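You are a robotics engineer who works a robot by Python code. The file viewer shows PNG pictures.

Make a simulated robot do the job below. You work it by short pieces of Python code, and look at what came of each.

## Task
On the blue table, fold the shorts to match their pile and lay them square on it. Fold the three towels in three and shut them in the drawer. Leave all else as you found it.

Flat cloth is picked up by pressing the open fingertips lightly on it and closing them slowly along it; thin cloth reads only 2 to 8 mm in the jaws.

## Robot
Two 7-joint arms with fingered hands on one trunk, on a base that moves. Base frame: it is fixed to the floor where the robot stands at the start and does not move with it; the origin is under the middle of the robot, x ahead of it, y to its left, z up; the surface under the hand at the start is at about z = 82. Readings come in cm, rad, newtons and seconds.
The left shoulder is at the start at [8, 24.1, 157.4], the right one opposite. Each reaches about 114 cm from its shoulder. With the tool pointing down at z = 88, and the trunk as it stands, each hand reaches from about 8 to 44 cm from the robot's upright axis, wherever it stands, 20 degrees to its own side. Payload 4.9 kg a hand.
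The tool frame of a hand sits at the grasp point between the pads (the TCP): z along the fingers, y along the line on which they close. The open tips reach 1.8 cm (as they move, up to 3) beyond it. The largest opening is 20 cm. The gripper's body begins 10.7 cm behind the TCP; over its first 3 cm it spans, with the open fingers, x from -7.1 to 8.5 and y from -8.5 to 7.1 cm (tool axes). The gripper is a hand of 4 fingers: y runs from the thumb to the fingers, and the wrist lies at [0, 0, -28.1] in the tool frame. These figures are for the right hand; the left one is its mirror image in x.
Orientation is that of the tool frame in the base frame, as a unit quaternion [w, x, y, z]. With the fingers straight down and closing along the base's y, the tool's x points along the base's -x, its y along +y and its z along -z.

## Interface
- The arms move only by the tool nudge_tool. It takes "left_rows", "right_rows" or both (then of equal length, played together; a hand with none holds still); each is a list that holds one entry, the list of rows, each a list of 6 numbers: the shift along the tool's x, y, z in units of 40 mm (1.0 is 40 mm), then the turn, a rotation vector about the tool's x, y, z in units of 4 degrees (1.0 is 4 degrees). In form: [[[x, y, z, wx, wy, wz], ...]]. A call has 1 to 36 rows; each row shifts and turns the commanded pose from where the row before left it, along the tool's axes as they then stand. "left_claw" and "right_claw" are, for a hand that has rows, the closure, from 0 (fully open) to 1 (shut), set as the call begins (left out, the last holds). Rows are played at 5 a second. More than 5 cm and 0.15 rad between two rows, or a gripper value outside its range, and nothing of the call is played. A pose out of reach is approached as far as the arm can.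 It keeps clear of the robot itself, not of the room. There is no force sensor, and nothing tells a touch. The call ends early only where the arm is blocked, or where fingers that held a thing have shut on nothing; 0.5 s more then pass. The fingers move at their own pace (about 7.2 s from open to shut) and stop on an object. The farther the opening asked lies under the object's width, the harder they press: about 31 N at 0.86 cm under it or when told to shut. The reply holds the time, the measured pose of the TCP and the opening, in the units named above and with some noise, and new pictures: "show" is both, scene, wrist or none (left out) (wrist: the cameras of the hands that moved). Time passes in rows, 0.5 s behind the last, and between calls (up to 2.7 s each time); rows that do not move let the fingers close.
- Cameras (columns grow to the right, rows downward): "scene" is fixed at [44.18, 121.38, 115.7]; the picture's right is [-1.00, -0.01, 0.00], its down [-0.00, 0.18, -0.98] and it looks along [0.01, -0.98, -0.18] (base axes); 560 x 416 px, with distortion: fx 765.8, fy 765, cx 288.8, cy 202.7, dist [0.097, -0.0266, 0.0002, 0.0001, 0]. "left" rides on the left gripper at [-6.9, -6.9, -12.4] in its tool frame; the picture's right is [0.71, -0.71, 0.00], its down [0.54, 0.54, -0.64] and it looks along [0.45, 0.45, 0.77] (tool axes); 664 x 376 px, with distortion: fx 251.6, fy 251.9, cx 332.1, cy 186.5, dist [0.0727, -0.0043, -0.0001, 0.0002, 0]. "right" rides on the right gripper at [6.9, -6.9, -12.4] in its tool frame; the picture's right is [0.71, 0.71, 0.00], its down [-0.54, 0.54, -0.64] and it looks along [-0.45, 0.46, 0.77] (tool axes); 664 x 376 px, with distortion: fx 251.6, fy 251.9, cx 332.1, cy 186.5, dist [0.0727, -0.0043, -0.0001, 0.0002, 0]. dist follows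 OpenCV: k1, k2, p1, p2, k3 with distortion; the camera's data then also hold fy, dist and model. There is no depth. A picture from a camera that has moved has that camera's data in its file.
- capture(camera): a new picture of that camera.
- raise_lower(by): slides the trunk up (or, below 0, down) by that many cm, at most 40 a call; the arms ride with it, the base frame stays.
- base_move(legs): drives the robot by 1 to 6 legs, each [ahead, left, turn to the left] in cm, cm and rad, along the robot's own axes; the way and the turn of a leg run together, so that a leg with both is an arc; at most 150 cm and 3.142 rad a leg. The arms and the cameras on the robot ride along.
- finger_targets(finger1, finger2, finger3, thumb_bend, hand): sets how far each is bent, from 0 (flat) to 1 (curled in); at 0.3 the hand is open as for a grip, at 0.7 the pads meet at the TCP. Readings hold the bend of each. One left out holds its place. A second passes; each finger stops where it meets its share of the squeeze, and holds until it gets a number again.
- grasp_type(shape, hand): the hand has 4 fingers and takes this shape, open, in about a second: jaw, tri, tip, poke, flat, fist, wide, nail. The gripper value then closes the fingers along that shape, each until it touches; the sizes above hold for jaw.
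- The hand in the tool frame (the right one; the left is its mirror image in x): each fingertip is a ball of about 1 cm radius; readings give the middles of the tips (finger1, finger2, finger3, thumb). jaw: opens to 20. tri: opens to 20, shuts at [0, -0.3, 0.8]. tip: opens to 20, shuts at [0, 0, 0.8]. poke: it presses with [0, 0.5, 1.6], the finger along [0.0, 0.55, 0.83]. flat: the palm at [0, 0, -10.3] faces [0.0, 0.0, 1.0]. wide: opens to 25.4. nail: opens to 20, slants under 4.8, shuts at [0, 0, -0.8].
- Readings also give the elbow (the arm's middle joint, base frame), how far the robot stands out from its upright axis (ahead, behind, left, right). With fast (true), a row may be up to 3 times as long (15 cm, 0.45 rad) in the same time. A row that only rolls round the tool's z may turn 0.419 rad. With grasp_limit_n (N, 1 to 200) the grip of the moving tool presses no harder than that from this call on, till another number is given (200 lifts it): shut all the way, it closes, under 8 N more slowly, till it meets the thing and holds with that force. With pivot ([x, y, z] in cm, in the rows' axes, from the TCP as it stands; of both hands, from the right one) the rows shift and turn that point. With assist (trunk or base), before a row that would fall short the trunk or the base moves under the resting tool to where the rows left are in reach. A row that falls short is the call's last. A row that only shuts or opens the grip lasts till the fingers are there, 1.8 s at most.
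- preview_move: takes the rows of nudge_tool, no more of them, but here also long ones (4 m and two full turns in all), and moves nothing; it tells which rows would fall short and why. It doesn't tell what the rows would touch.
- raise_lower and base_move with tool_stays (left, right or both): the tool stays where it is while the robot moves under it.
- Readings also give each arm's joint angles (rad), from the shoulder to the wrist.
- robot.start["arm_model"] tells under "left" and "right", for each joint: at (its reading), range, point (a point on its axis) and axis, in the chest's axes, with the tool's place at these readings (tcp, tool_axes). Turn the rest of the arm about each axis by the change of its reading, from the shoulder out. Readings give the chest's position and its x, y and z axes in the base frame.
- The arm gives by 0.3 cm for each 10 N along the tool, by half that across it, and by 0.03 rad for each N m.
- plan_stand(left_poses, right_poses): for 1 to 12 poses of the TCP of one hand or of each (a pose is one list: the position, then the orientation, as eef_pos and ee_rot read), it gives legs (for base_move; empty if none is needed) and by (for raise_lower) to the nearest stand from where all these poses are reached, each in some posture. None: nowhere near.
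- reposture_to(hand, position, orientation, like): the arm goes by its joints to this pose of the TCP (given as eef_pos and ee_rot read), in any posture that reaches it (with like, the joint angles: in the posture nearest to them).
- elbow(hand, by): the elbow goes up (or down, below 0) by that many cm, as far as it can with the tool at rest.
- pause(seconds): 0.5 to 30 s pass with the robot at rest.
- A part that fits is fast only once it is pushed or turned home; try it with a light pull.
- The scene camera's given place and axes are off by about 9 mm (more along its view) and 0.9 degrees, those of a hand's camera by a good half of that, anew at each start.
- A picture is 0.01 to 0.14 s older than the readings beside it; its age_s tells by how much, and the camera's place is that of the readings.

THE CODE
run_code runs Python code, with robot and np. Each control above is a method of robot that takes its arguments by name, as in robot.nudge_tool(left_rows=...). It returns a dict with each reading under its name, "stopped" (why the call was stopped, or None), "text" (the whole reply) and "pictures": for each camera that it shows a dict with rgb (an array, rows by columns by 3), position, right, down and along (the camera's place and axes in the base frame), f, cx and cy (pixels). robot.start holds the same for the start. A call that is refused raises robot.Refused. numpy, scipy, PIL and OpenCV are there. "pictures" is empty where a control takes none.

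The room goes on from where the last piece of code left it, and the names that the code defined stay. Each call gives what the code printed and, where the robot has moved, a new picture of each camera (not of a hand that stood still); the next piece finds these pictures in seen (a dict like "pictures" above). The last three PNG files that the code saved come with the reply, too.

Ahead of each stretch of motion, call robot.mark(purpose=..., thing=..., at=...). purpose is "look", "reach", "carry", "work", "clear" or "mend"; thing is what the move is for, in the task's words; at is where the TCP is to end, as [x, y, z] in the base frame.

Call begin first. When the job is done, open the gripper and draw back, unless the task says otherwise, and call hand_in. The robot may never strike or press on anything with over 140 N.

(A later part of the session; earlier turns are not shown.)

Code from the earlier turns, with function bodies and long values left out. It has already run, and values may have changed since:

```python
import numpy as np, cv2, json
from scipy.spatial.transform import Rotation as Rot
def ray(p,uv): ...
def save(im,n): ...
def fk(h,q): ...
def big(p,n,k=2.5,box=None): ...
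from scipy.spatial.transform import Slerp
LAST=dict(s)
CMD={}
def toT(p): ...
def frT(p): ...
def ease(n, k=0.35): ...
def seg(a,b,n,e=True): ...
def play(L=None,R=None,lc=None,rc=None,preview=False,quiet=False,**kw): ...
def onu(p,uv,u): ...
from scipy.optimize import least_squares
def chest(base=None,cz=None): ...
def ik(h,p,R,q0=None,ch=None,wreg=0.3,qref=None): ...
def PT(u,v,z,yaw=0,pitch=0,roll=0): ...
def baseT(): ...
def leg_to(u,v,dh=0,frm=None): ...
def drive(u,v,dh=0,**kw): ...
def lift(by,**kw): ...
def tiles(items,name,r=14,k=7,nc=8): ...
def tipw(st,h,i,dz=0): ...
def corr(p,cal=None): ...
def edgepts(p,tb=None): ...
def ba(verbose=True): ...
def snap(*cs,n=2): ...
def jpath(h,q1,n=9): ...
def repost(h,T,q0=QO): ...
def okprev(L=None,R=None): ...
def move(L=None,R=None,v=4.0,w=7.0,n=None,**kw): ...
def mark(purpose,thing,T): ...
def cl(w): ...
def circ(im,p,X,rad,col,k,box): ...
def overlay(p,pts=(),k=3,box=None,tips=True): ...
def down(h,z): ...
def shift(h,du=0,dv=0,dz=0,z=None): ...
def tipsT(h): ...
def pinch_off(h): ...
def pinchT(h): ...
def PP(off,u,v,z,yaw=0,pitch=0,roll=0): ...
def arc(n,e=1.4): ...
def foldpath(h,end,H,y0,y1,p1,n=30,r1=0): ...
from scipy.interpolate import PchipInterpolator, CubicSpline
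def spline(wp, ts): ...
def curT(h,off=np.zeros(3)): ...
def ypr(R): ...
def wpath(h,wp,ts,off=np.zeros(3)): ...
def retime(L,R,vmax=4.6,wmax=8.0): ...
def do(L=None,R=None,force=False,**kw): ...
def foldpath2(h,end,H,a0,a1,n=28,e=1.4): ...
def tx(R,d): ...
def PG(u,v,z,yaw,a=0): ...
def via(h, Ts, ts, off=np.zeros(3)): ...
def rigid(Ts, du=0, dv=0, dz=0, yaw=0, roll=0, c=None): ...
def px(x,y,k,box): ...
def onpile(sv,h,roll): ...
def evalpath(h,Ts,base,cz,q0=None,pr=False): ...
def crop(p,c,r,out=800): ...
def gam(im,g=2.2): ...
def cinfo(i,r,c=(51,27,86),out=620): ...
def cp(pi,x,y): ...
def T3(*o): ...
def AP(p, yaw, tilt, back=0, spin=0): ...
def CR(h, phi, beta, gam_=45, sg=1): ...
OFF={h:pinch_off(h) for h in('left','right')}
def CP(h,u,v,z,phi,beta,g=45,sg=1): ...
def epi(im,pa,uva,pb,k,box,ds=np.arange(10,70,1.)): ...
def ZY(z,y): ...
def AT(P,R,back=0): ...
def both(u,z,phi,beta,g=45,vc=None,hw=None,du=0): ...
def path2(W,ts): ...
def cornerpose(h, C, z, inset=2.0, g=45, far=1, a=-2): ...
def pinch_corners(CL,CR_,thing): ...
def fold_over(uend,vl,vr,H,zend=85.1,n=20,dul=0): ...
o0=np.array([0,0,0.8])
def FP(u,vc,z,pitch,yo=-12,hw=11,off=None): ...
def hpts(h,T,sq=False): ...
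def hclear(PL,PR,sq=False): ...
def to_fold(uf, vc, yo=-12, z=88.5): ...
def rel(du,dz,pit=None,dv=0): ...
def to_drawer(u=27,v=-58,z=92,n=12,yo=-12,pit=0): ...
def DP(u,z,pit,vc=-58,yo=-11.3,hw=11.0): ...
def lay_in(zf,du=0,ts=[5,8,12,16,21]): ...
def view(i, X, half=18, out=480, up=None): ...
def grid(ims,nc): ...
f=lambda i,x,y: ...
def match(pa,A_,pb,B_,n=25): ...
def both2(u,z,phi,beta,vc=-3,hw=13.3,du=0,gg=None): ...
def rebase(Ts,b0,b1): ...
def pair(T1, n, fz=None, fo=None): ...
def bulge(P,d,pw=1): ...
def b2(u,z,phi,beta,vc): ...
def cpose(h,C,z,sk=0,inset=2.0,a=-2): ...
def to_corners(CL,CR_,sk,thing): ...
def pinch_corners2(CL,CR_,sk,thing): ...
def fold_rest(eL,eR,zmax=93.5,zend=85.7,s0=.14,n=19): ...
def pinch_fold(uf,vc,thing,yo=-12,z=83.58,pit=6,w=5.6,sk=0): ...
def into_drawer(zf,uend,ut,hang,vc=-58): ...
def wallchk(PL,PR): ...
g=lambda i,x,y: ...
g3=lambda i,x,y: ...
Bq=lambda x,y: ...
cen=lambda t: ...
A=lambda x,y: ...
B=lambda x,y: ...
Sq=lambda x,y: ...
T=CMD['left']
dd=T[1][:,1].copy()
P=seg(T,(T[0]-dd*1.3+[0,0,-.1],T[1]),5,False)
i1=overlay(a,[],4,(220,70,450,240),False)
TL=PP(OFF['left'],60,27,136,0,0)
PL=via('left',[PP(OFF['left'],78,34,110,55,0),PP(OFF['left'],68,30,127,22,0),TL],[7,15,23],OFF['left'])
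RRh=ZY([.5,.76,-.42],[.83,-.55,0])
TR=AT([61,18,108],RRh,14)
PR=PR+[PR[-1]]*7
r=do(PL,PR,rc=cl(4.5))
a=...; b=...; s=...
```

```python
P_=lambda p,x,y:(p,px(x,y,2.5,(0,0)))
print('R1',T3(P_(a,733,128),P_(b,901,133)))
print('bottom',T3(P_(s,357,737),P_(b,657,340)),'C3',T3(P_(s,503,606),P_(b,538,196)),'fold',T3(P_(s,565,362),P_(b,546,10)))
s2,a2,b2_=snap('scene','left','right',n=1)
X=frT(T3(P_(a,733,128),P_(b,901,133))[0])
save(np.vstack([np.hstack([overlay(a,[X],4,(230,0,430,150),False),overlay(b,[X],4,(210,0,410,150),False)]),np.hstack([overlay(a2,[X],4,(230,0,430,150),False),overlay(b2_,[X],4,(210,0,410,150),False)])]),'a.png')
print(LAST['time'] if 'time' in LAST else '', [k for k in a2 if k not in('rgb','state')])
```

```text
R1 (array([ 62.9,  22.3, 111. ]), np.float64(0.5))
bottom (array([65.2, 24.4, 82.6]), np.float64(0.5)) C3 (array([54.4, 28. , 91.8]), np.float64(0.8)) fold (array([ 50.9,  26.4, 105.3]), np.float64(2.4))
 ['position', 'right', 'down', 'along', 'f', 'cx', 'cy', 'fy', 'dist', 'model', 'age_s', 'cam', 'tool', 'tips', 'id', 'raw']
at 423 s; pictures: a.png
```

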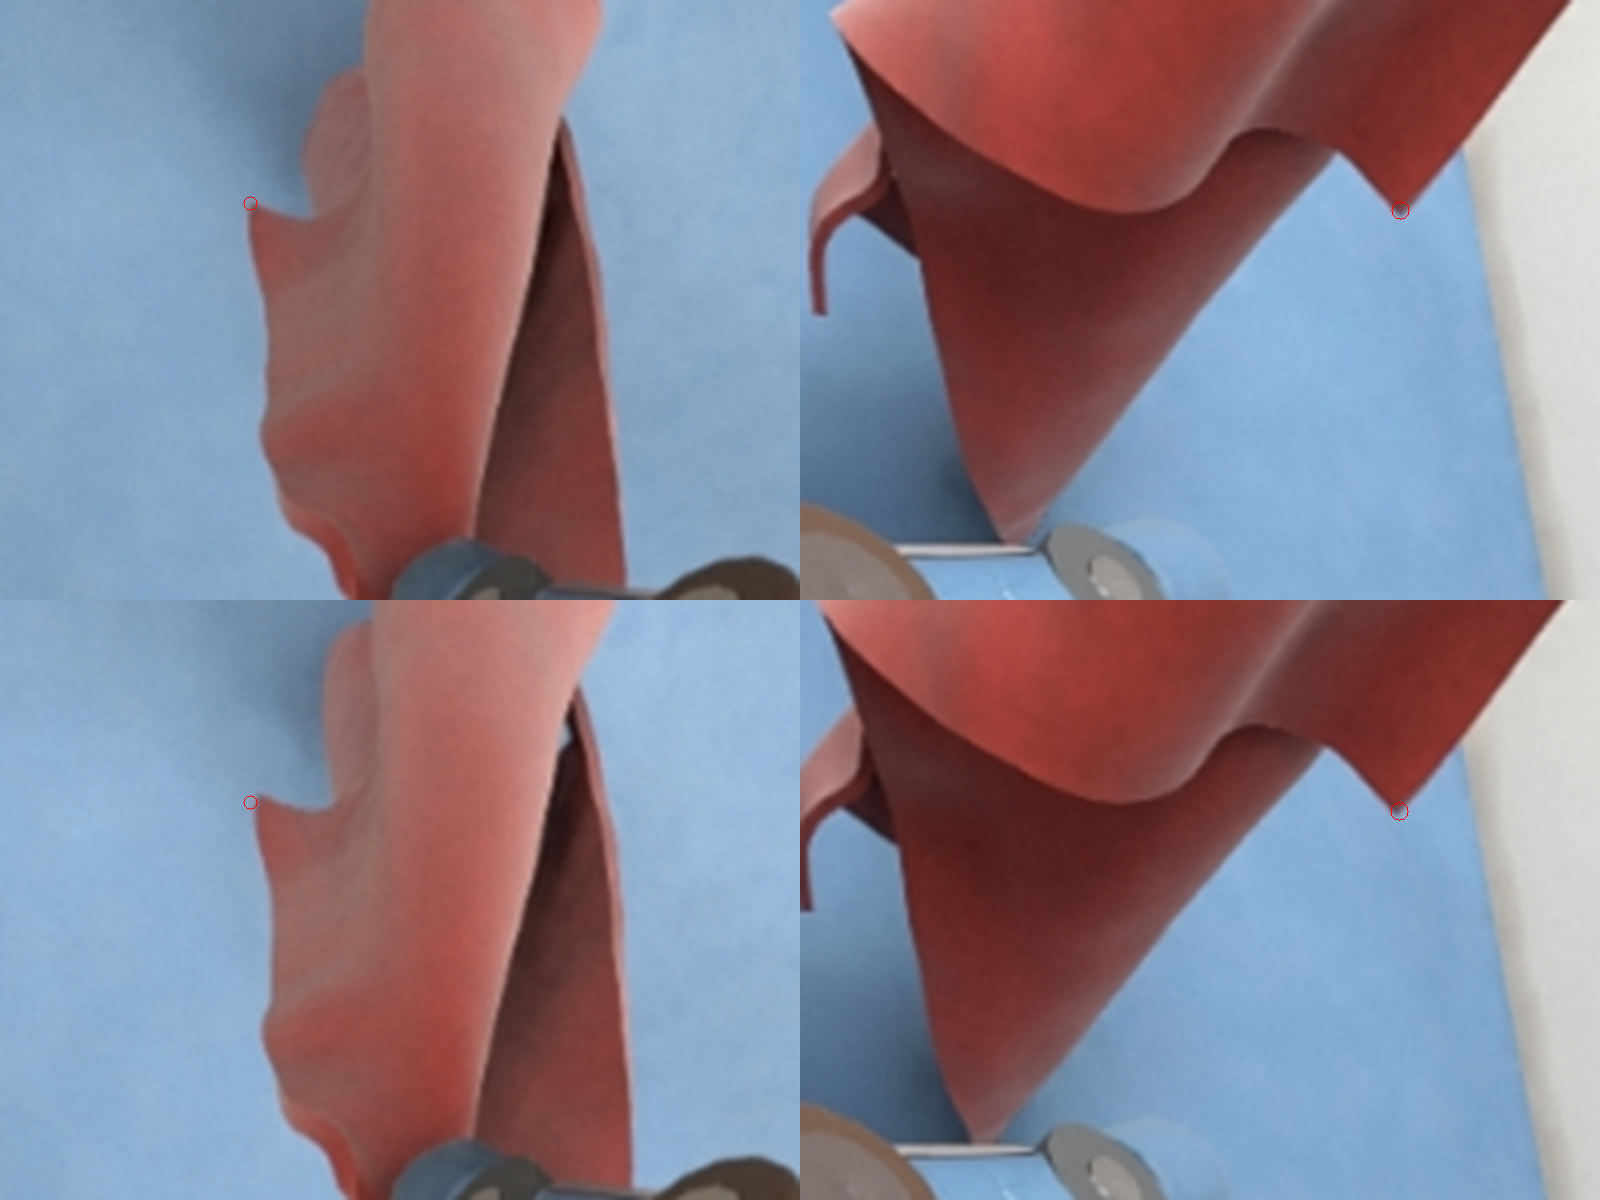

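```python
La=lambda x,y:px(x,y-600,4,(230,0)); Rb=lambda x,y:px(x-800,y-600,4,(210,0))
print(T3((a2,La(258,795)),(b2_,Rb(1398,813))))
for o in match(a2,[La(258,795),La(290,806),La(322,811),La(335,795)],b2_,[Rb(1398,813),Rb(1360,775),Rb(1330,747),Rb(1290,730),Rb(1255,725),Rb(1220,745),Rb(1190,778),Rb(1150,800)],5): print(o)
for o in match(b2_,[Rb(1398,813),Rb(1480,708),Rb(1565,600)],a2,[La(258,795),La(258,830),La(272,880),La(274,960),La(263,1030)],4): print(o)
print(toT(b2_['position']),toT(a2['position']))
```

```text
(array([ 62.6,  22.3, 111. ]), np.float64(1.0))
(4, [62.6, 22.3, 111.0], 0.0)
(14, [62.3, 23.0, 110.7], 0.1)
(25, [62.0, 23.6, 110.4], 0.1)
(36, [61.6, 24.2, 110.1], 0.1)
(45, [60.9, 24.2, 110.1], 0.1)
(92, [68.4, 27.2, 106.8], 0.1)
(88, [66.8, 26.5, 110.5], 0.1)
(15, [62.1, 22.6, 115.2], 0.1)
(9, [61.4, 22.3, 117.2], 0.1)
[ 42.59576755   4.15926353 126.07748913] [ 53.00448656  20.02402292 149.53107194]
at 423 s; pictures: none, as the robot has not moved
```

```python
top=frT(curT('left',OFF['left'])); R0=np.linalg.norm(frT([62.6,22.3,111])-top); print(R0)
pts=[(1398,813),(1360,775),(1330,747),(1290,730),(1255,725),(1220,745),(1190,778),(1150,800),(1110,802),(1050,785),(980,745),(900,685),(830,612)]
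o=np.array(b2_['position']); prev=None;t=0;E=[]
for q in pts:
    d=ray(b2_,Rb(*q))[0]; d=d/np.linalg.norm(d); tt=t
    for it in range(8):
        rr=np.hypot(R0,tt); B_=d@(o-top); disc=B_**2-((o-top)@(o-top)-rr**2); X=o+d*(-B_+np.sqrt(disc))
        if prev is not None: tt=t+np.linalg.norm(X-prev)
    t=tt;prev=X;E.append(toT(X));print(toT(X).round(1),round(t,1))
for hd,dn in[(100,25),(115,25),(115,10),(119,35),(100,40)]:
    z=[np.cos(np.radians(hd))*np.cos(np.radians(dn)),np.sin(np.radians(hd))*np.cos(np.radians(dn)),-np.sin(np.radians(dn))]
    R=ZY(z,[np.sin(np.radians(hd)),-np.cos(np.radians(hd)),0])
    print(hd,dn,evalpath('right',[AT([60,15,113],ZY([.2,.88,-.42],[.97,-.22,0]),4),AT([61.7,23.8,112.4],R,7),AT([61.7,23.8,112.4],R,0)],None,None,pr=True))
```

```text
25.57049080483204
[ 62.8  22.2 111. ] 0
[ 61.8  23.1 110.8] 1.4
[ 61.   23.7 110.6] 2.4
[ 59.8  23.8 110.4] 3.6
[ 58.7  23.5 110.3] 4.7
[ 57.5  22.5 110.2] 6.3
[ 56.5  21.3 110.1] 7.8
[ 55.4  20.4 109.9] 9.3
[ 54.3  20.  109.9] 10.5
[ 53.   20.  109.6] 11.8
[ 51.9  20.8 109. ] 13.3
[ 51.   23.  107.5] 16.1
[ 51.2  28.  103.7] 22.3
    ([1.19, 1.62, -2.3, 2.19, 0.25, 0.26, 2.34], [36.0, -42.0, 152.0])
    ([0.86, 1.68, -2.27, 1.89, 0.08, 0.64, 2.54], [48.0, -33.0, 155.0])
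    ([0.76, 1.61, -2.28, 1.89, 0.11, 0.52, 2.52], [51.0, -30.0, 151.0])
100 25 (np.float64(0.26), np.float64(0.0))
    ([1.19, 1.62, -2.3, 2.19, 0.25, 0.26, 2.34], [36.0, -42.0, 152.0])
    ([0.72, 1.65, -2.25, 1.66, -0.05, 0.95, 2.59], [52.0, -28.0, 153.0])
    ([0.65, 1.6, -2.26, 1.7, -0.05, 0.81, 2.59], [54.0, -26.0, 151.0])
115 25 (np.float64(0.26), np.float64(0.0))
    ([1.19, 1.62, -2.3, 2.19, 0.25, 0.26, 2.34], [36.0, -42.0, 152.0])
    ([0.76, 1.42, -2.19, 1.47, -0.04, 1.18, 2.53], [51.0, -29.0, 143.0])
    ([0.71, 1.38, -2.18, 1.55, -0.05, 1.03, 2.54], [52.0, -27.0, 142.0])
115 10 (np.float64(0.26), np.float64(0.0))
    ([1.19, 1.62, -2.3, 2.19, 0.25, 0.26, 2.34], [36.0, -42.0, 152.0])
    ([0.63, 1.79, -2.27, 1.71, -0.1, 0.88, 2.66], [54.0, -25.0, 160.0])
    ([0.56, 1.73, -2.3, 1.74, -0.1, 0.75, 2.66], [56.0, -22.0, 157.0])
119 35 (np.float64(0.26), np.float64(0.0))
    ([1.19, 1.62, -2.3, 2.19, 0.25, 0.26, 2.34], [36.0, -42.0, 152.0])
    ([0.71, 1.93, -2.33, 2.01, 0.12, 0.45, 2.65], [51.0, -27.0, 166.0])
    ([0.6, 1.84, -2.37, 1.99, 0.19, 0.34, 2.6], [54.0, -24.0, 162.0])
100 40 (np.float64(0.2), np.float64(0.0))
at 423 s; pictures: none, as the robot has not moved
```

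```python
def HR(hd,dn): 
    c=np.cos(np.radians(dn)); return ZY([np.cos(np.radians(hd))*c,np.sin(np.radians(hd))*c,-np.sin(np.radians(dn))],[np.sin(np.radians(hd)),-np.cos(np.radians(hd)),0])
pR=np.array([61.55,23.4,112.5]); RR=HR(112,4)
P=via('right',[AT([61,12.5,113],HR(90,13),0),AT(pR,RR,5)],[7,13],o0)
print(hclear([CMD['left']]*len(P),P).min(),evalpath('right',P[::3],None,None))
mark('reach','red towel',AT(pR,RR))
r=do(None,P,rc=cl(3.2))
if r:
    s,a,b=snap('scene','left','right',n=1)
    save(np.hstack([overlay(a,[frT(pR)],4,(210,0,430,190),False),overlay(b,[frT(pR)],4,(220,50,440,240),False)]),'a.png')
```

```text
8.0 (np.float64(0.2), np.float64(0.0))
right pos [ 66.12   4.36 112.96] T [ 63.74  18.12 112.96] err [0.04 0.08 0.06] rot err deg 0.3 w 3.15 q [0.719, 1.431, -2.307, 1.491, 0.173, 1.164, 2.361] elbow [44.2, -38.4, 143.5]
t 426.7 stopped None base [12.14, 20.15, -0.201] chest [13.09, 19.77, 152.44]
at 427 s; pictures: scene, right, a.png
```

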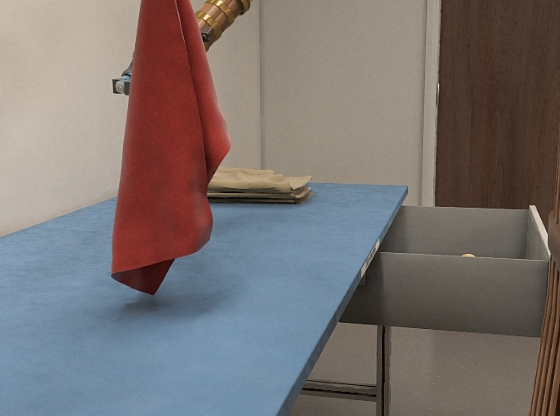

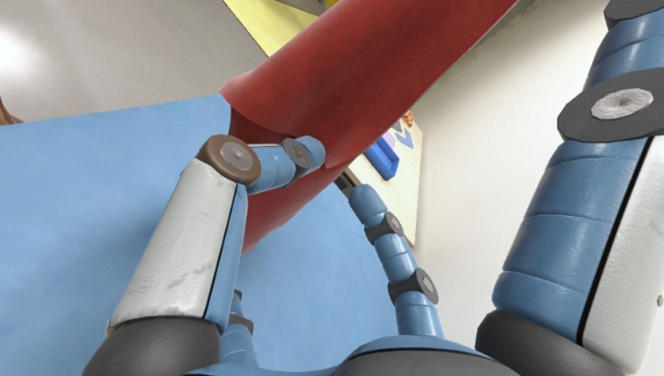

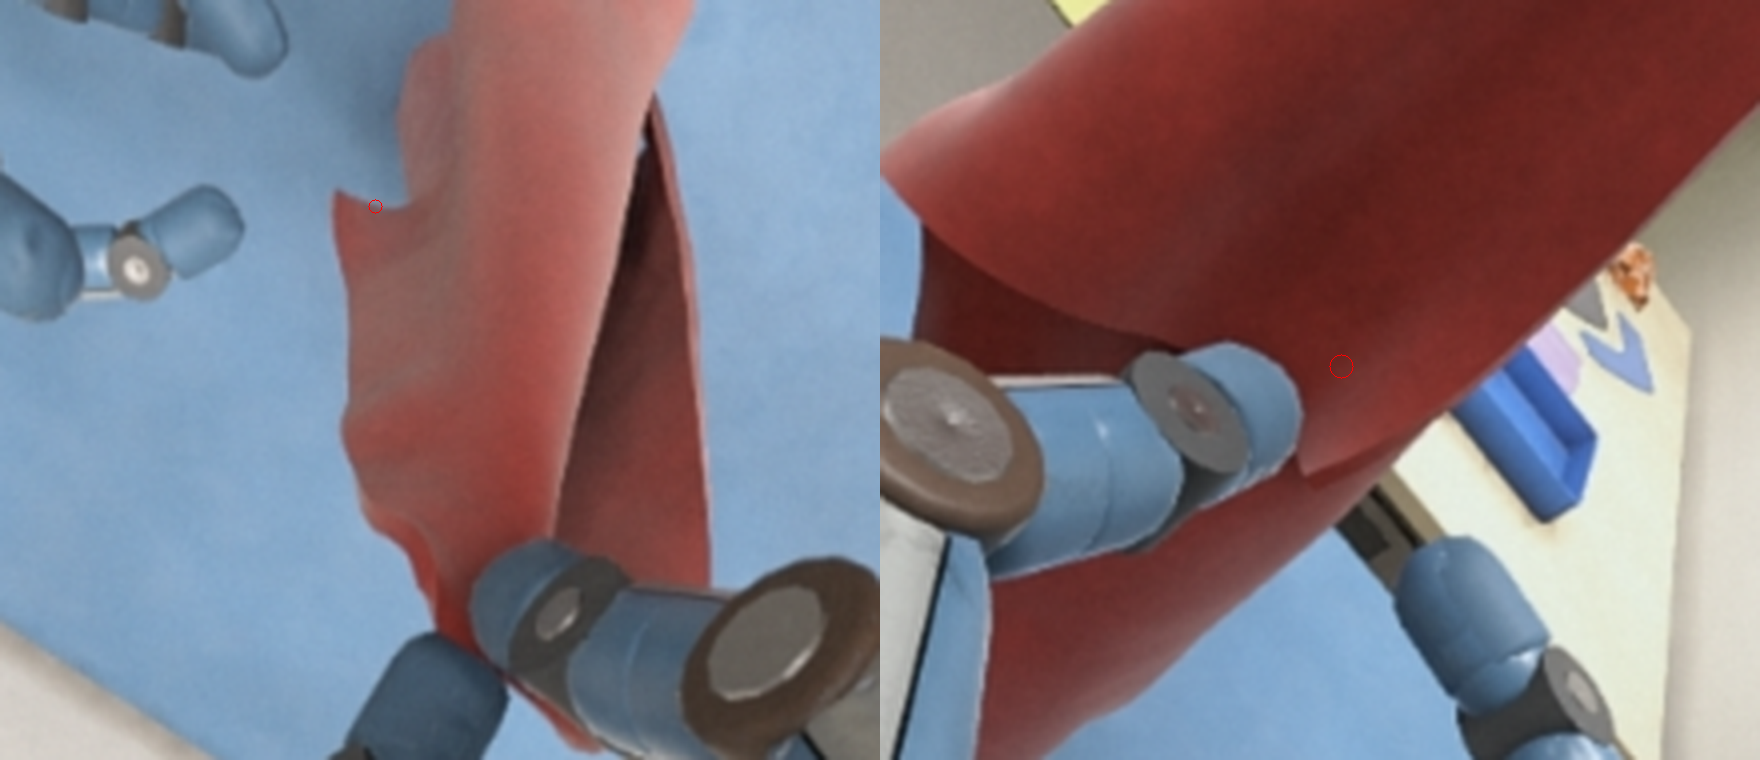

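```python
c=T3((a,px(336,188,4,(210,0))),(b,px(1305-880,473,4,(220,50)))); print(c)
pR=c[0]+np.array([-1.05,1.2,1.5]); print(pR)
r=move(None,AT(pR,RR),n=6)
s,a,b=snap('scene','left','right',n=1)
save(np.hstack([overlay(a,[frT(pR)],4,(210,0,430,190),False),overlay(b,[frT(pR)],4,(220,50,440,240),False)]),'a.png')
```

```text
(array([ 62.6,  22.3, 110.8]), np.float64(1.1))
[ 61.55  23.5  112.3 ]
right pos [ 65.25   9.4  112.39] T [ 61.83  22.87 112.39] err [0.   0.11 0.03] rot err deg 0.3 w 3.15 q [0.682, 1.405, -2.292, 1.546, 0.182, 1.063, 2.351] elbow [45.3, -37.1, 142.4]
t 429.0 stopped None base [12.15, 20.15, -0.201] chest [13.08, 19.8, 152.44]
at 429 s; pictures: scene, right, a.png
```

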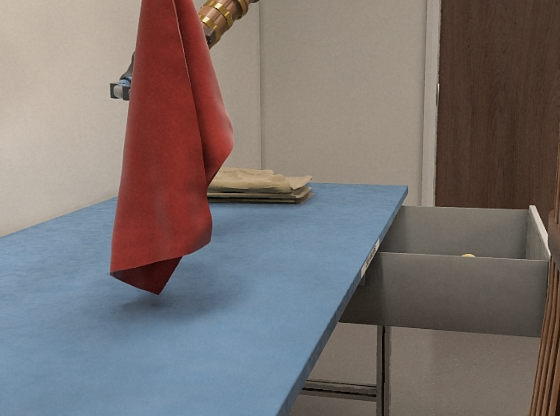

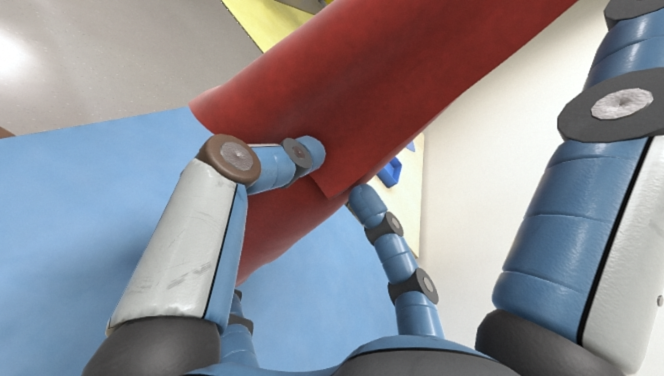

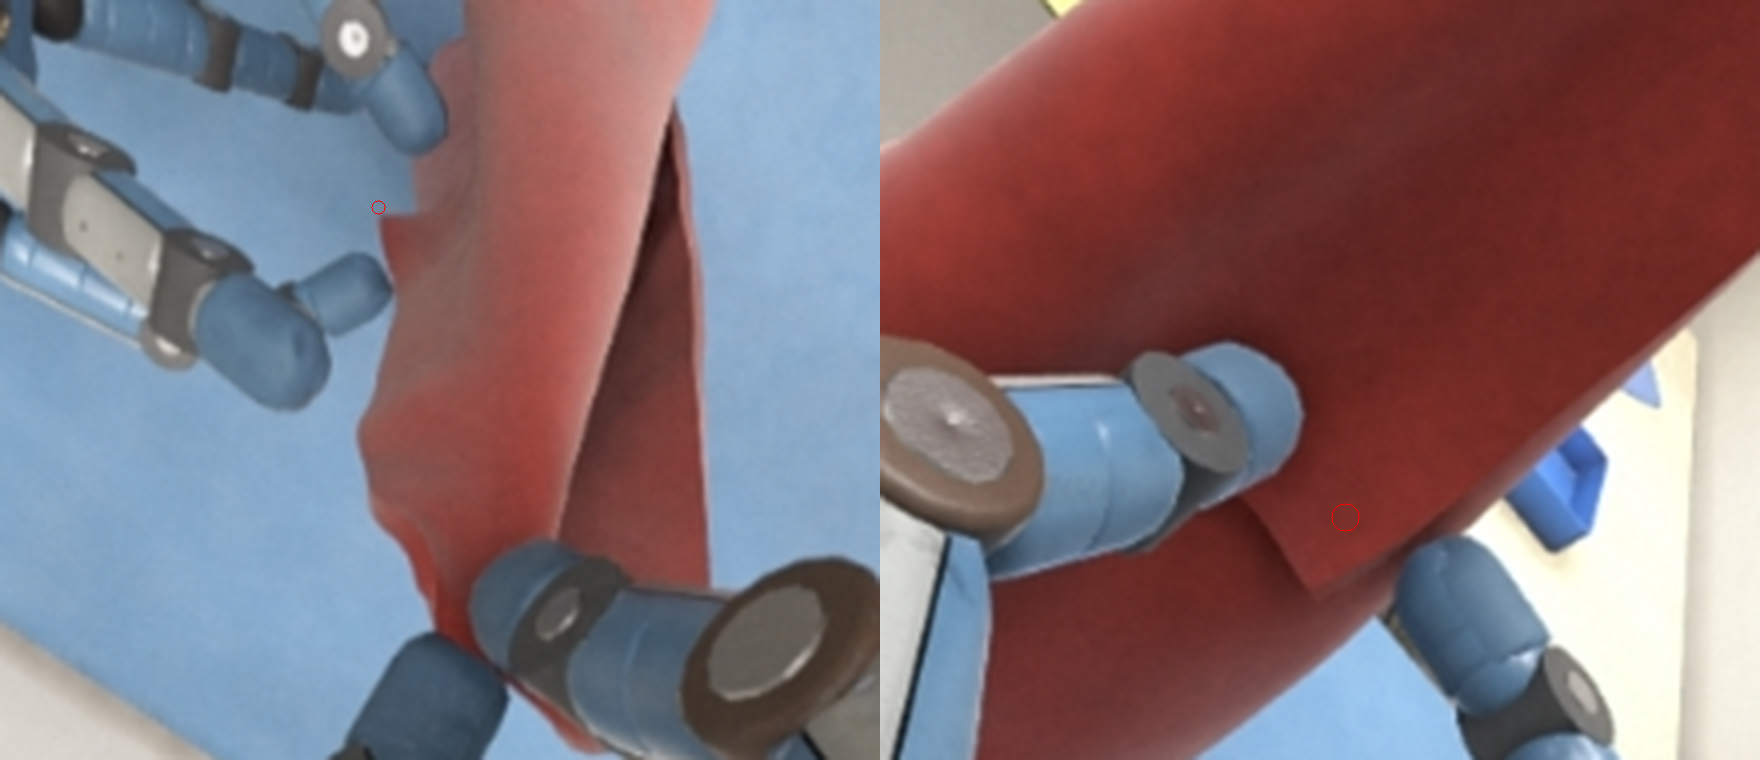

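```python
c=T3((a,px(382,216,4,(210,0))),(b,px(1313-880,595,4,(220,50)))); print(c,tipsT('right'))
La=lambda x,y:px(x,y,4,(210,0)); Rb=lambda x,y:px(x-880,y,4,(220,50))
for o in match(b,[Rb(1313,595),Rb(1285,555),Rb(1245,500)],a,[La(382,216),La(400,214),La(416,213),La(440,205)],3): print(o)
for o in match(b,[Rb(1313,595),Rb(1400,540),Rb(1480,480)],a,[La(382,216),La(385,250),La(396,290),La(385,345)],3): print(o)
print([toT(tipw(LAST,'right',i)).round(1) for i in range(4)])
s,a,b=snap('scene','left','right',n=1)
save(np.hstack([overlay(a,[frT(c[0])],4,(210,0,430,190),False),overlay(b,[frT(c[0])],4,(220,50,440,240),False)]),'a.png')
```

```text
(array([ 62.2,  23.9, 110.5]), np.float64(1.8)) [[63.87, 24.53, 112.25], [59.12, 22.71, 112.28]]
(0, [62.2, 23.9, 110.5], 1.8)
(52, [61.4, 24.5, 110.2], 0.0)
(119, [60.4, 25.2, 109.9], 0.6)
(16, [62.5, 24.3, 110.2], 0.0)
(46, [62.7, 25.0, 112.0], 0.1)
(72, [62.7, 25.4, 113.8], 0.0)
[array([ 61.9,  22.6, 127.1]), array([ 63.9,  24.5, 112.3]), array([62.6, 20.8, 98.1]), array([ 59.1,  22.7, 112.3])]
at 432 s; pictures: a.png
```

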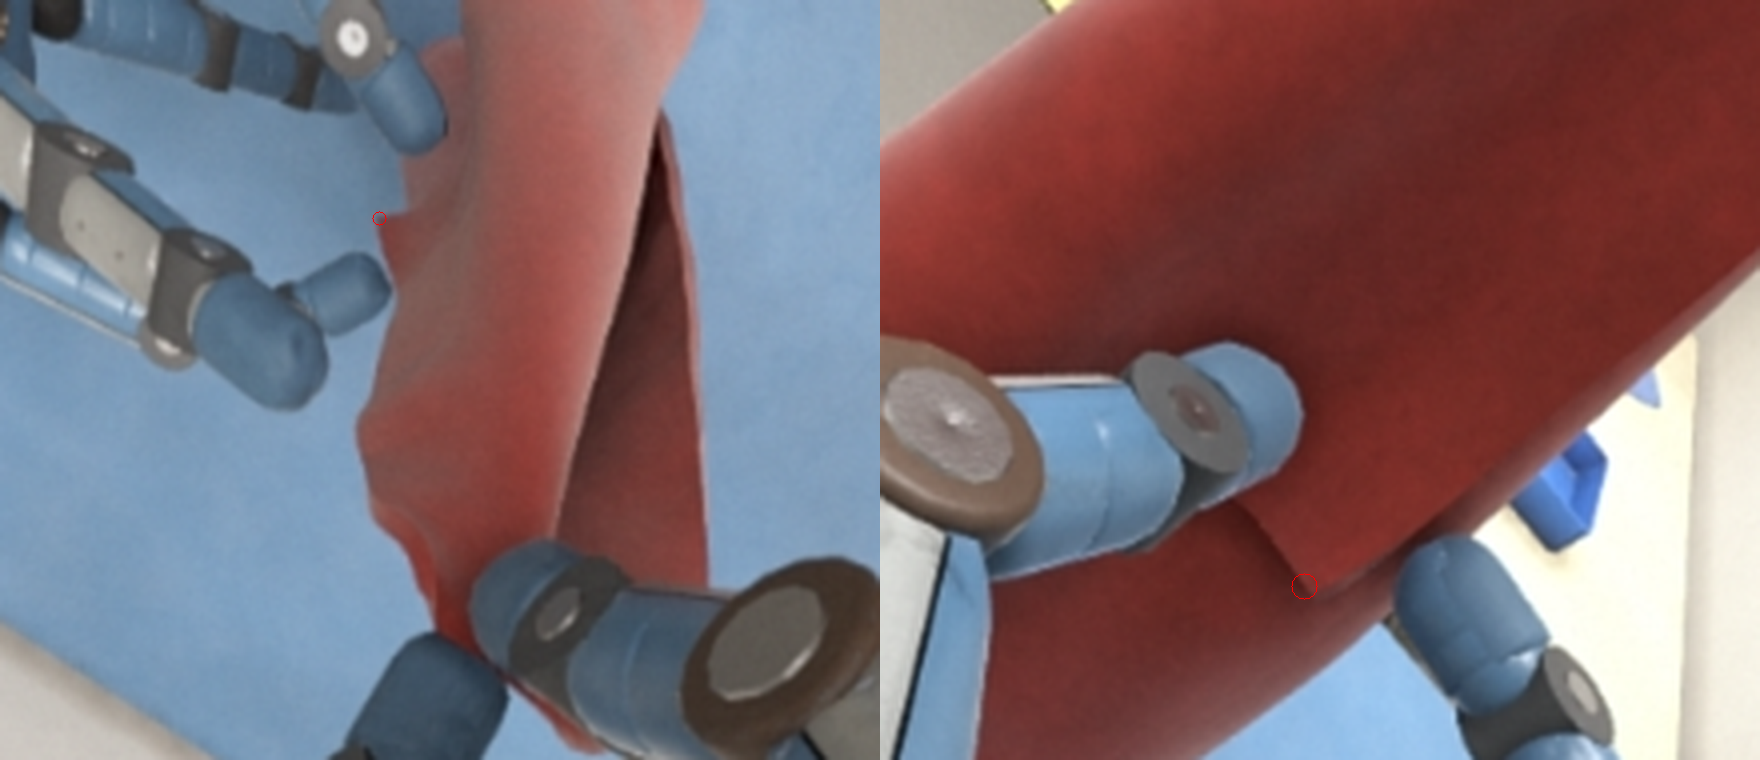

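```python
def byth(th,hd,w=3.15,dn=4):
    R=HR(hd,dn); return AT(np.array(th)+toT(R[:,1])*(w/2+1),R)
P=via('right',[byth([60.3,22.0,112.1],118),byth([60.1,22.5,111.9],130)],[3,7],o0)
print(evalpath('right',P[::3],None,None))
r=do(None,P)
s,a,b=snap('scene','left','right',n=1)
print([toT(tipw(LAST,'right',i)).round(1) for i in range(4)])
save(np.hstack([overlay(a,[],4,(210,0,430,190),False),overlay(b,[],4,(220,50,440,240),False)]),'a.png')
```

```text
(np.float64(0.39), np.float64(0.0))
right pos [ 66.22  10.   112.04] T [ 62.65  23.66 112.04] err [0.09 0.1  0.08] rot err deg 0.4 w 3.15 q [0.469, 1.382, -2.269, 1.253, 0.075, 1.41, 2.424] elbow [51.2, -29.8, 141.4]
t 433.5 stopped None base [12.15, 20.15, -0.201] chest [13.12, 19.82, 152.31]
[array([ 62.8,  23.4, 126.7]), array([ 64.1,  25.9, 111.9]), array([63.9, 22. , 97.7]), array([ 60.1,  22.7, 111.9])]
at 434 s; pictures: scene, right, a.png
```

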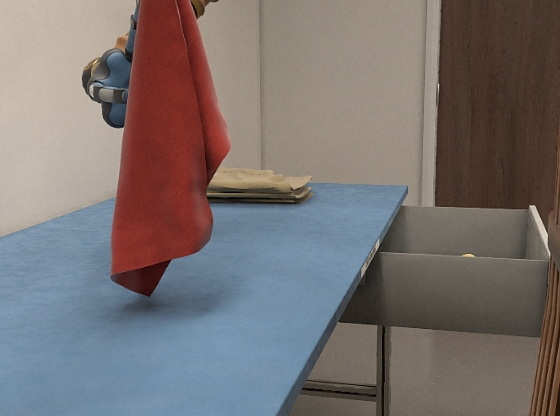

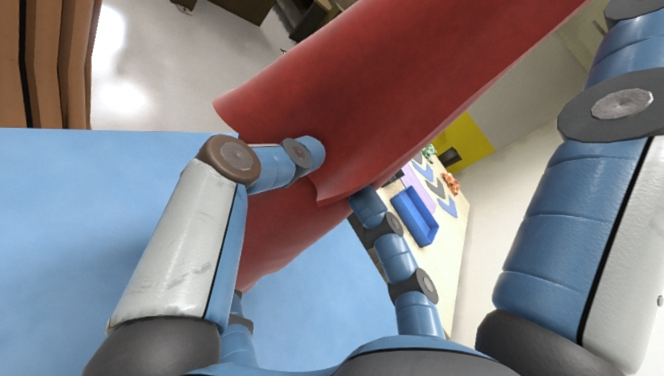

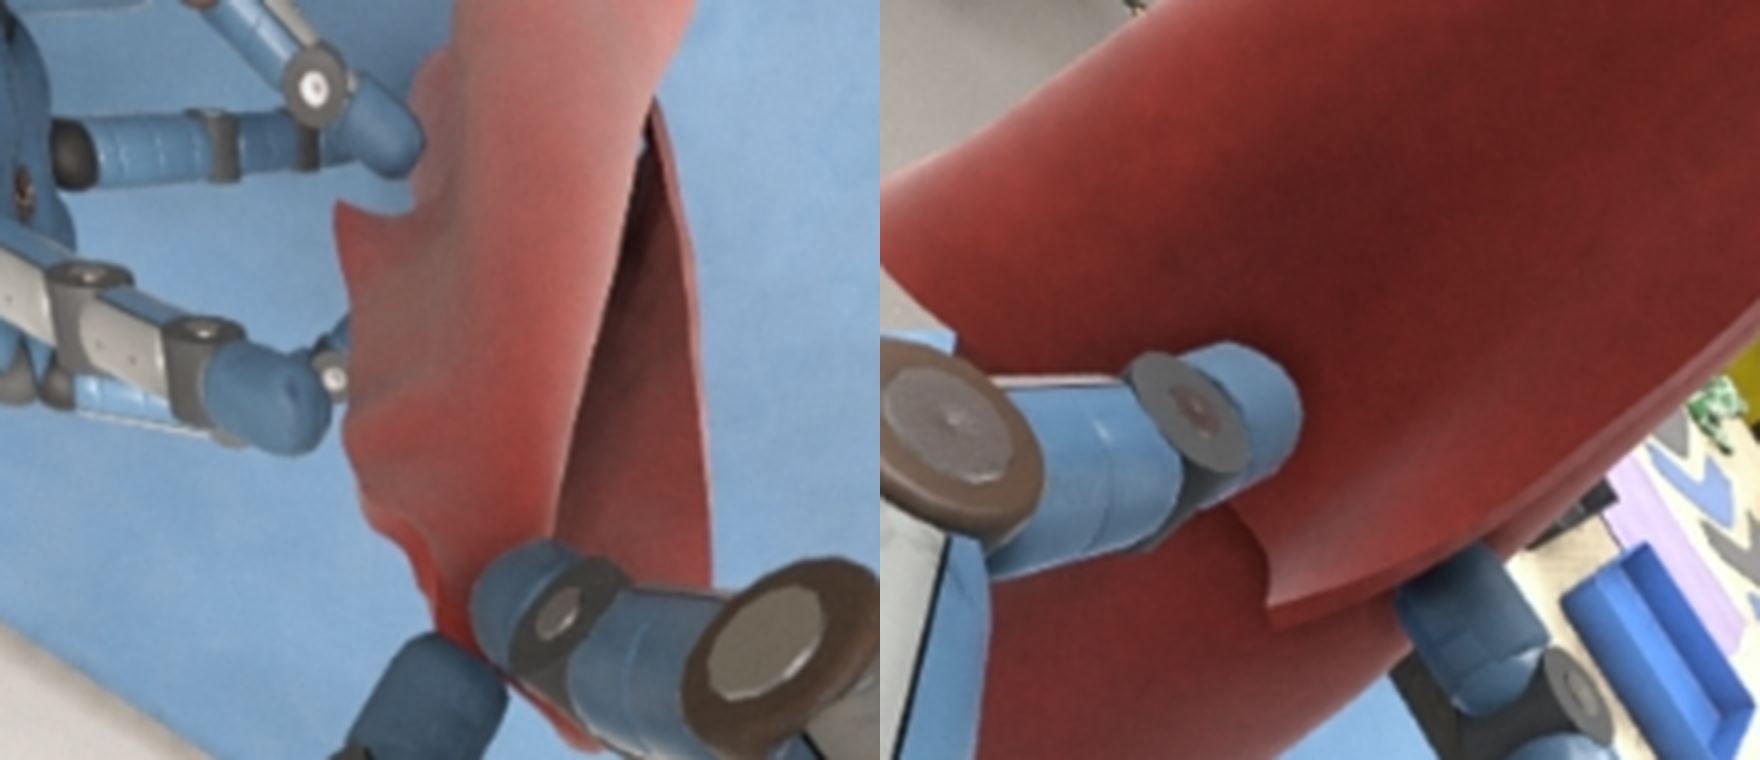

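```python
T=CMD['right']; T2=(T[0]+T[1][:,2]*0.15-T[1][:,1]*.3+[0,0,.15],T[1])
P=seg(T,T2,4)
r=play(None,P+[P[-1]]*5,rc=1)
OFF['right']=pinch_off('right');OFF['left']=pinch_off('left')
s,a,b=snap('scene','left','right',n=1)
print(tipsT('right'),OFF, np.linalg.norm(curT('left',OFF['left'])-curT('right',OFF['right'])))
save(np.hstack([overlay(a,[],4,(210,0,430,190),False),overlay(b,[],4,(220,50,440,240),False)]),'a.png')
```

```text
right pos [ 65.86  10.   112.18] T [ 62.3   23.58 112.18] err [0.06 0.11 0.08] rot err deg 0.4 w 0.0 q [0.478, 1.388, -2.271, 1.271, 0.073, 1.4, 2.423] elbow [51.0, -30.2, 141.6]
t 438.6 stopped None base [12.15, 20.15, -0.201] chest [13.12, 19.82, 152.32]
[[62.08, 25.01, 112.05], [60.62, 23.67, 112.11]] {'left': array([0.05, 0.09, 1.04]), 'right': array([-0.025, -0.25 ,  1.19 ])} 24.183998135249414
at 439 s; pictures: scene, right, a.png
```

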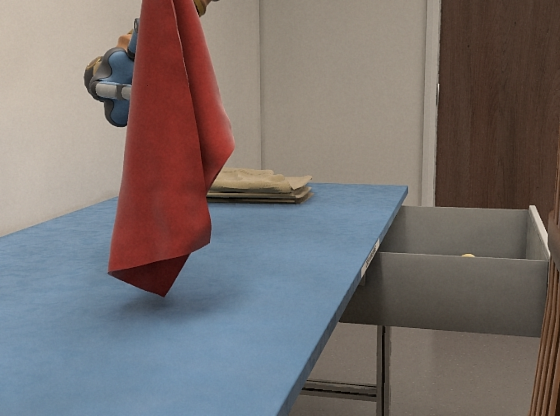

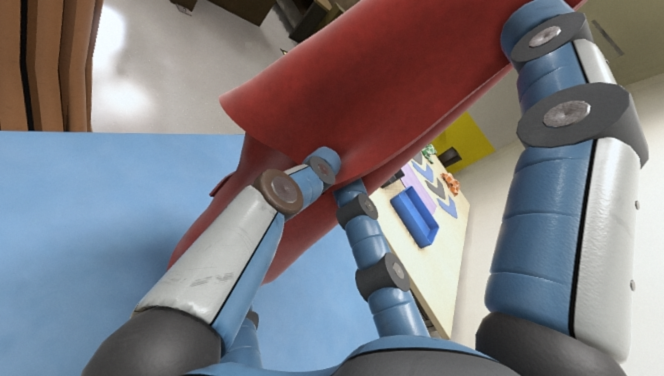

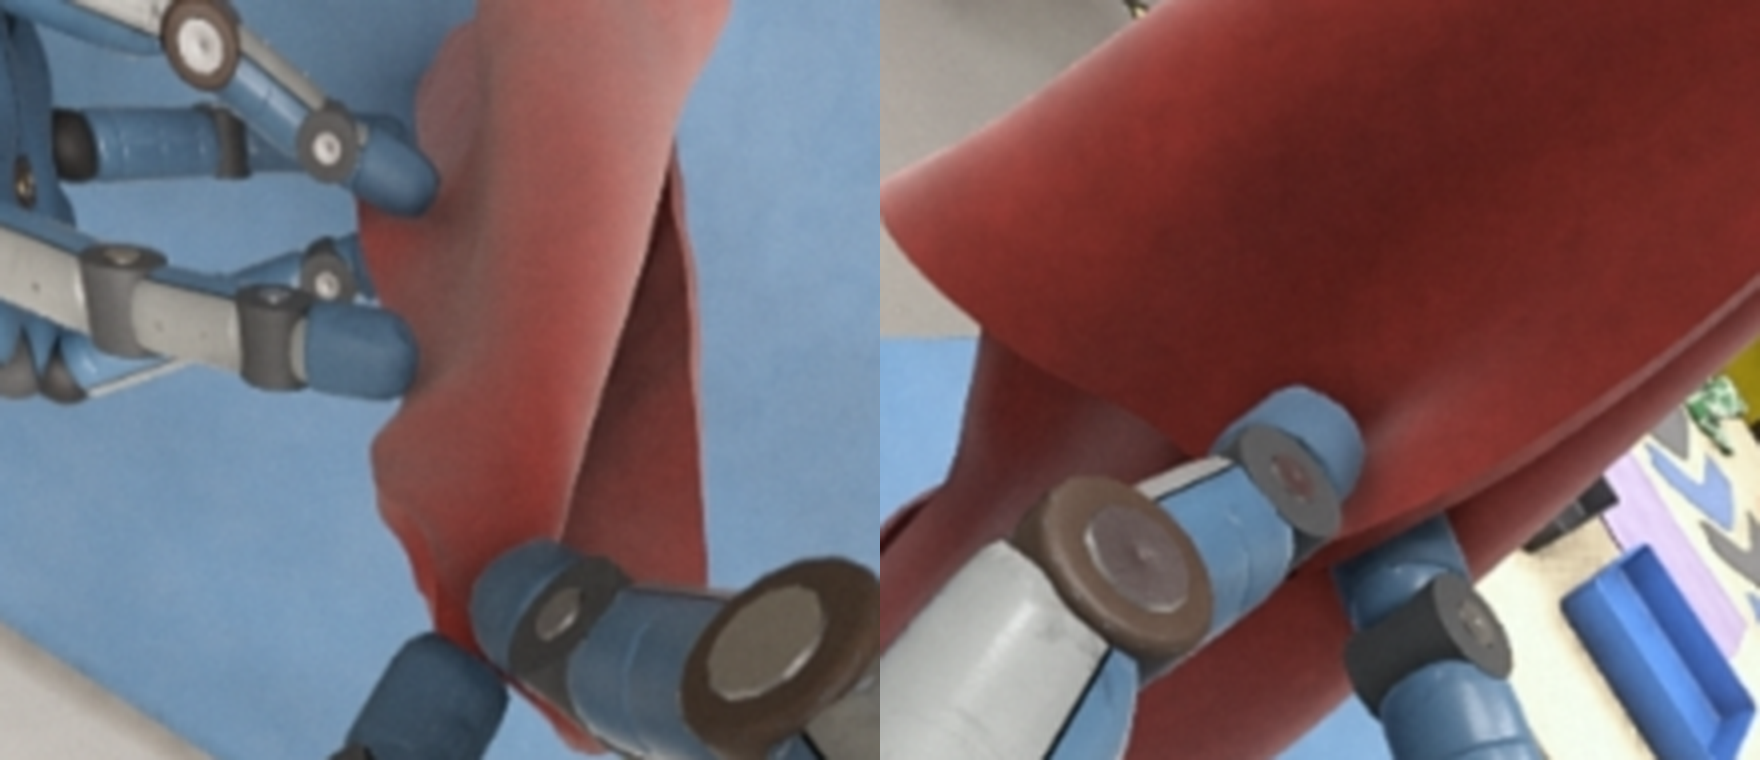

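```python
GG={'left':42,'right':14}; VCR=13.0; HWR=12.15
def b3(u,z,phi,beta,vc=None,du=0,hw=None): return both2(u,z,phi,beta,VCR if vc is None else vc,hw or HWR,du)
T1=b3(56,133,0,0)
pl0=frT(curT('left',OFF['left']));pr0=frT(curT('right',OFF['right']))
pl1=T1[0][0]+T1[0][1]@OFF['left'];pr1=T1[1][0]+T1[1][1]@OFF['right']
d0=pr0-pl0;d1=pr1-pl1; rv=np.cross(d0,d1); ang=np.arccos(d0@d1/np.linalg.norm(d0)/np.linalg.norm(d1)); rv=rv/np.linalg.norm(rv)*ang
n=20;PL=[];PR=[]
sl=Slerp([0,1],Rot.from_matrix([CMD['left'][1],T1[0][1]]));sr=Slerp([0,1],Rot.from_matrix([CMD['right'][1],T1[1][1]]))
for t in ease(n):
    pl=pl0+(pl1-pl0)*t**2+frT([3,0,0])*np.sin(np.pi*t); d=Rot.from_rotvec(rv*t).apply(d0); d*=(np.linalg.norm(d0)*(1-t)+np.linalg.norm(d1)*t-0.7*np.sin(np.pi*t))/np.linalg.norm(d)
    Rl=sl(t).as_matrix();Rr=sr(t).as_matrix()
    PL.append((pl-Rl@OFF['left'],Rl));PR.append((pl+d-Rr@OFF['right'],Rr))
print(hclear(PL,PR,True)); print(evalpath('left',PL[::2],None,None),evalpath('right',PR[::2],None,None,pr=True)); print(okprev(*retime(PL,PR)))
```

```text
[10.4 10.4 10.4 10.4 10.4 10.3  9.8  9.3  8.7  8.3  7.8  7.3  6.9  6.4  6.   5.6  5.2  4.8  4.5  4.3]
    ([0.56, 1.33, -2.15, 1.29, -0.09, 1.39, 2.54], [55.0, -21.0, 139.0])
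    ([0.63, 1.42, -2.18, 1.4, -0.12, 1.29, 2.59], [54.0, -24.0, 143.0])
    ([0.7, 1.56, -2.23, 1.53, -0.11, 1.17, 2.64], [53.0, -27.0, 149.0])
    ([0.75, 1.71, -2.27, 1.65, -0.1, 1.05, 2.68], [52.0, -29.0, 156.0])
    ([0.79, 1.87, -2.29, 1.78, -0.1, 0.94, 2.74], [50.0, -30.0, 163.0])
    ([0.84, 2.02, -2.28, 1.9, -0.13, 0.84, 2.84], [47.0, -30.0, 169.0])
    ([0.91, 2.15, -2.23, 2.02, -0.22, 0.76, 2.99], [43.0, -30.0, 175.0])
    ([1.02, 2.16, -2.18, 2.07, -0.28, 0.74, 3.0], [40.0, -32.0, 175.0])
    ([1.16, 2.16, -2.1, 2.13, -0.35, 0.73, 3.0], [35.0, -35.0, 176.0])
    ([1.31, 2.16, -2.0, 2.19, -0.41, 0.72, 3.0], [30.0, -37.0, 176.0])
(np.float64(0.2), np.float64(0.0)) (np.float64(0.0), np.float64(11.0))
PREVIEW: right hand would fall short: row 13, 14, 15, 16, 17, 18, 19, 20 (row 13: the arm would meet the robot's body; short by 1.8 cm and 0.07 rad; another posture of the arm reaches the last pose; with assist the robot looks for a place from which the rows are in reach)
left fingertips at the last pose, as now bent (base frame): [[58.0, 4.5, 141.0], [60.9, 12.4, 132.9], [61.7, 21.3, 125.7], [58.9, 12.9, 133.0]]
right fingertips at the last pose, as now bent (base frame): [[57.5, 0.0, 136.5], [55.9, -11.0, 133.1], [52.8, -21.9, 130.9], [54.0, -10.6, 133.1]]
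False
at 439 s; pictures: scene
```

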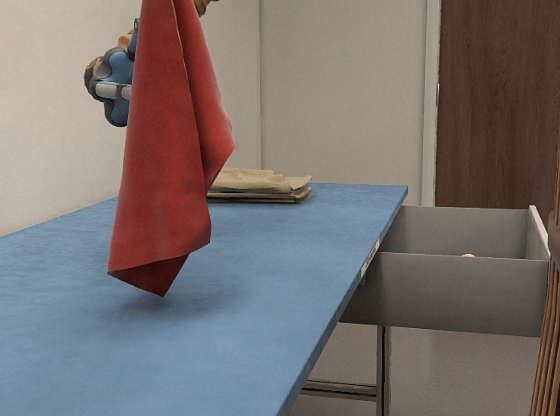

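```python
ch=chest(); q0=np.array(LAST['right_joint angles'])
qt,e,er,m,el=ik('right',*T1[1],q0=[1.1,1.35,-1.5,2.2,1.7,-1.4,1.0],ch=ch,wreg=0.5); print(qt.round(2),e,er,m,toT(el))
def fkw(h,q):
    a_,b_,pts=fk(h,q); return ch[0]+ch[1]@a_,ch[1]@b_,ch[0]+ch[1]@pts[3]
n=26; ts=ease(n); tk=[0,.45,.7,1]
Q=PchipInterpolator(tk,np.array([q0,np.r_[(q0[:4]*.6+qt[:4]*.4),0.55,-0.1,2.05],np.r_[(q0[:4]*.3+qt[:4]*.7),1.0,-0.85,1.65],qt]),axis=0)
PL=[];PR=[];QS=[]
for t in ts:
    tp=t**1.25
    pl=pl0+(pl1-pl0)*tp**2+frT([5,0,0])*np.sin(np.pi*t); d=Rot.from_rotvec(rv*tp).apply(d0); d*=(np.linalg.norm(d0)*(1-tp)+np.linalg.norm(d1)*tp-0.7*np.sin(np.pi*tp))/np.linalg.norm(d)
    qi=Q(t)
    def f(x):
        p,R,_=fkw('right',np.r_[x,qi[4:]]); return np.r_[(p+R@OFF['right']-(pl+d))*3,(x-qi[:4])*[.3,2,2,.3]]
    x=least_squares(f,qi[:4]).x; q=np.r_[x,qi[4:]]; p,Rr,el=fkw('right',q); QS.append(q)
    Rl=sl(tp).as_matrix(); PL.append((pl-Rl@OFF['left'],Rl));PR.append((pl+d-Rr@OFF['right'],Rr))
for i in range(0,n,2): print(QS[i].round(2),toT(PR[i][0]).round(),toT(PR[i][1][:,2]).round(2),toT(PR[i][1][:,1]).round(2))
print(hclear(PL,PR,True)); print(okprev(*retime(PL,PR)),len(retime(PL,PR)[0]))
```

```text
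[ 1.22  1.63 -1.35  2.35  1.87 -1.46  1.15] 0.0033282366505699907 0.004252354423712066 0.21745026469621065 [ 35.77473059 -41.89280456 156.07525796]
[ 0.53  1.39 -2.27  1.31  0.08  1.35  2.42] [ 62.  23. 112.] [-0.59  0.81 -0.07] [ 0.81  0.59 -0.  ]
[ 0.68  1.39 -2.26  1.47  0.12  1.14  2.39] [ 63.  22. 112.] [-0.41  0.91 -0.07] [0.91 0.41 0.01]
[ 0.88  1.4  -2.26  1.69  0.2   0.85  2.33] [ 64.  20. 113.] [-0.14  0.99 -0.1 ] [0.99 0.14 0.  ]
[ 1.04  1.42 -2.26  1.89  0.29  0.56  2.26] [ 65.  17. 114.] [ 0.1   0.98 -0.17] [ 0.99 -0.1   0.  ]
[ 1.16  1.45 -2.23  2.07  0.39  0.28  2.18] [ 65.  15. 115.] [ 0.28  0.92 -0.27] [ 0.96 -0.29  0.02]
[ 1.25  1.48 -2.18  2.22  0.5   0.01  2.09] [ 65.  12. 117.] [ 0.4   0.83 -0.39] [ 0.91 -0.41  0.07]
[ 1.31  1.5  -2.09  2.35  0.62 -0.26  1.99] [ 65.  10. 119.] [ 0.48  0.72 -0.51] [ 0.87 -0.48  0.14]
[ 1.34  1.53 -1.97  2.45  0.77 -0.53  1.85] [ 64.   8. 121.] [ 0.5   0.59 -0.63] [ 0.85 -0.47  0.24]
[ 1.34  1.54 -1.83  2.51  0.94 -0.77  1.7 ] [ 63.   6. 123.] [ 0.48  0.48 -0.73] [ 0.86 -0.39  0.32]
[ 1.33  1.56 -1.69  2.54  1.13 -0.98  1.56] [ 62.   4. 126.] [ 0.43  0.38 -0.82] [ 0.89 -0.29  0.34]
[ 1.3   1.59 -1.54  2.53  1.36 -1.17  1.42] [ 60.   3. 129.] [ 0.34  0.29 -0.89] [ 0.94 -0.18  0.3 ]
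[ 1.26  1.62 -1.41  2.46  1.62 -1.34  1.27] [ 58.   1. 132.] [ 0.19  0.24 -0.95] [ 0.98 -0.07  0.18]
[ 1.23  1.63 -1.36  2.38  1.82 -1.43  1.17] [ 57.   1. 134.] [ 0.05  0.24 -0.97] [ 1.   -0.01  0.04]
[10.5 10.5 10.5 10.6 10.6 10.7 10.7 10.5 10.2  9.9  9.5  9.2  8.9  8.5  8.2  7.9  7.5  7.2  6.8  6.5  6.1  5.7  5.3  4.9  4.6  4.3]
PREVIEW: right hand would fall short: row 22 (row 22: the arm would meet the robot's body; short by 1.8 cm and 0.087 rad; another posture of the arm reaches the last pose; with assist the robot looks for a place from which the rows are in reach)
left fingertips at the last pose, as now bent (base frame): [[58.1, 4.5, 141.0], [60.9, 12.4, 132.9], [61.7, 21.3, 125.7], [58.9, 12.9, 133.0]]
right fingertips at the last pose, as now bent (base frame): [[57.5, 0.0, 136.4], [55.9, -11.0, 133.1], [52.8, -21.9, 130.9], [54.0, -10.6, 133.1]]
False 27
at 439 s; pictures: scene
```

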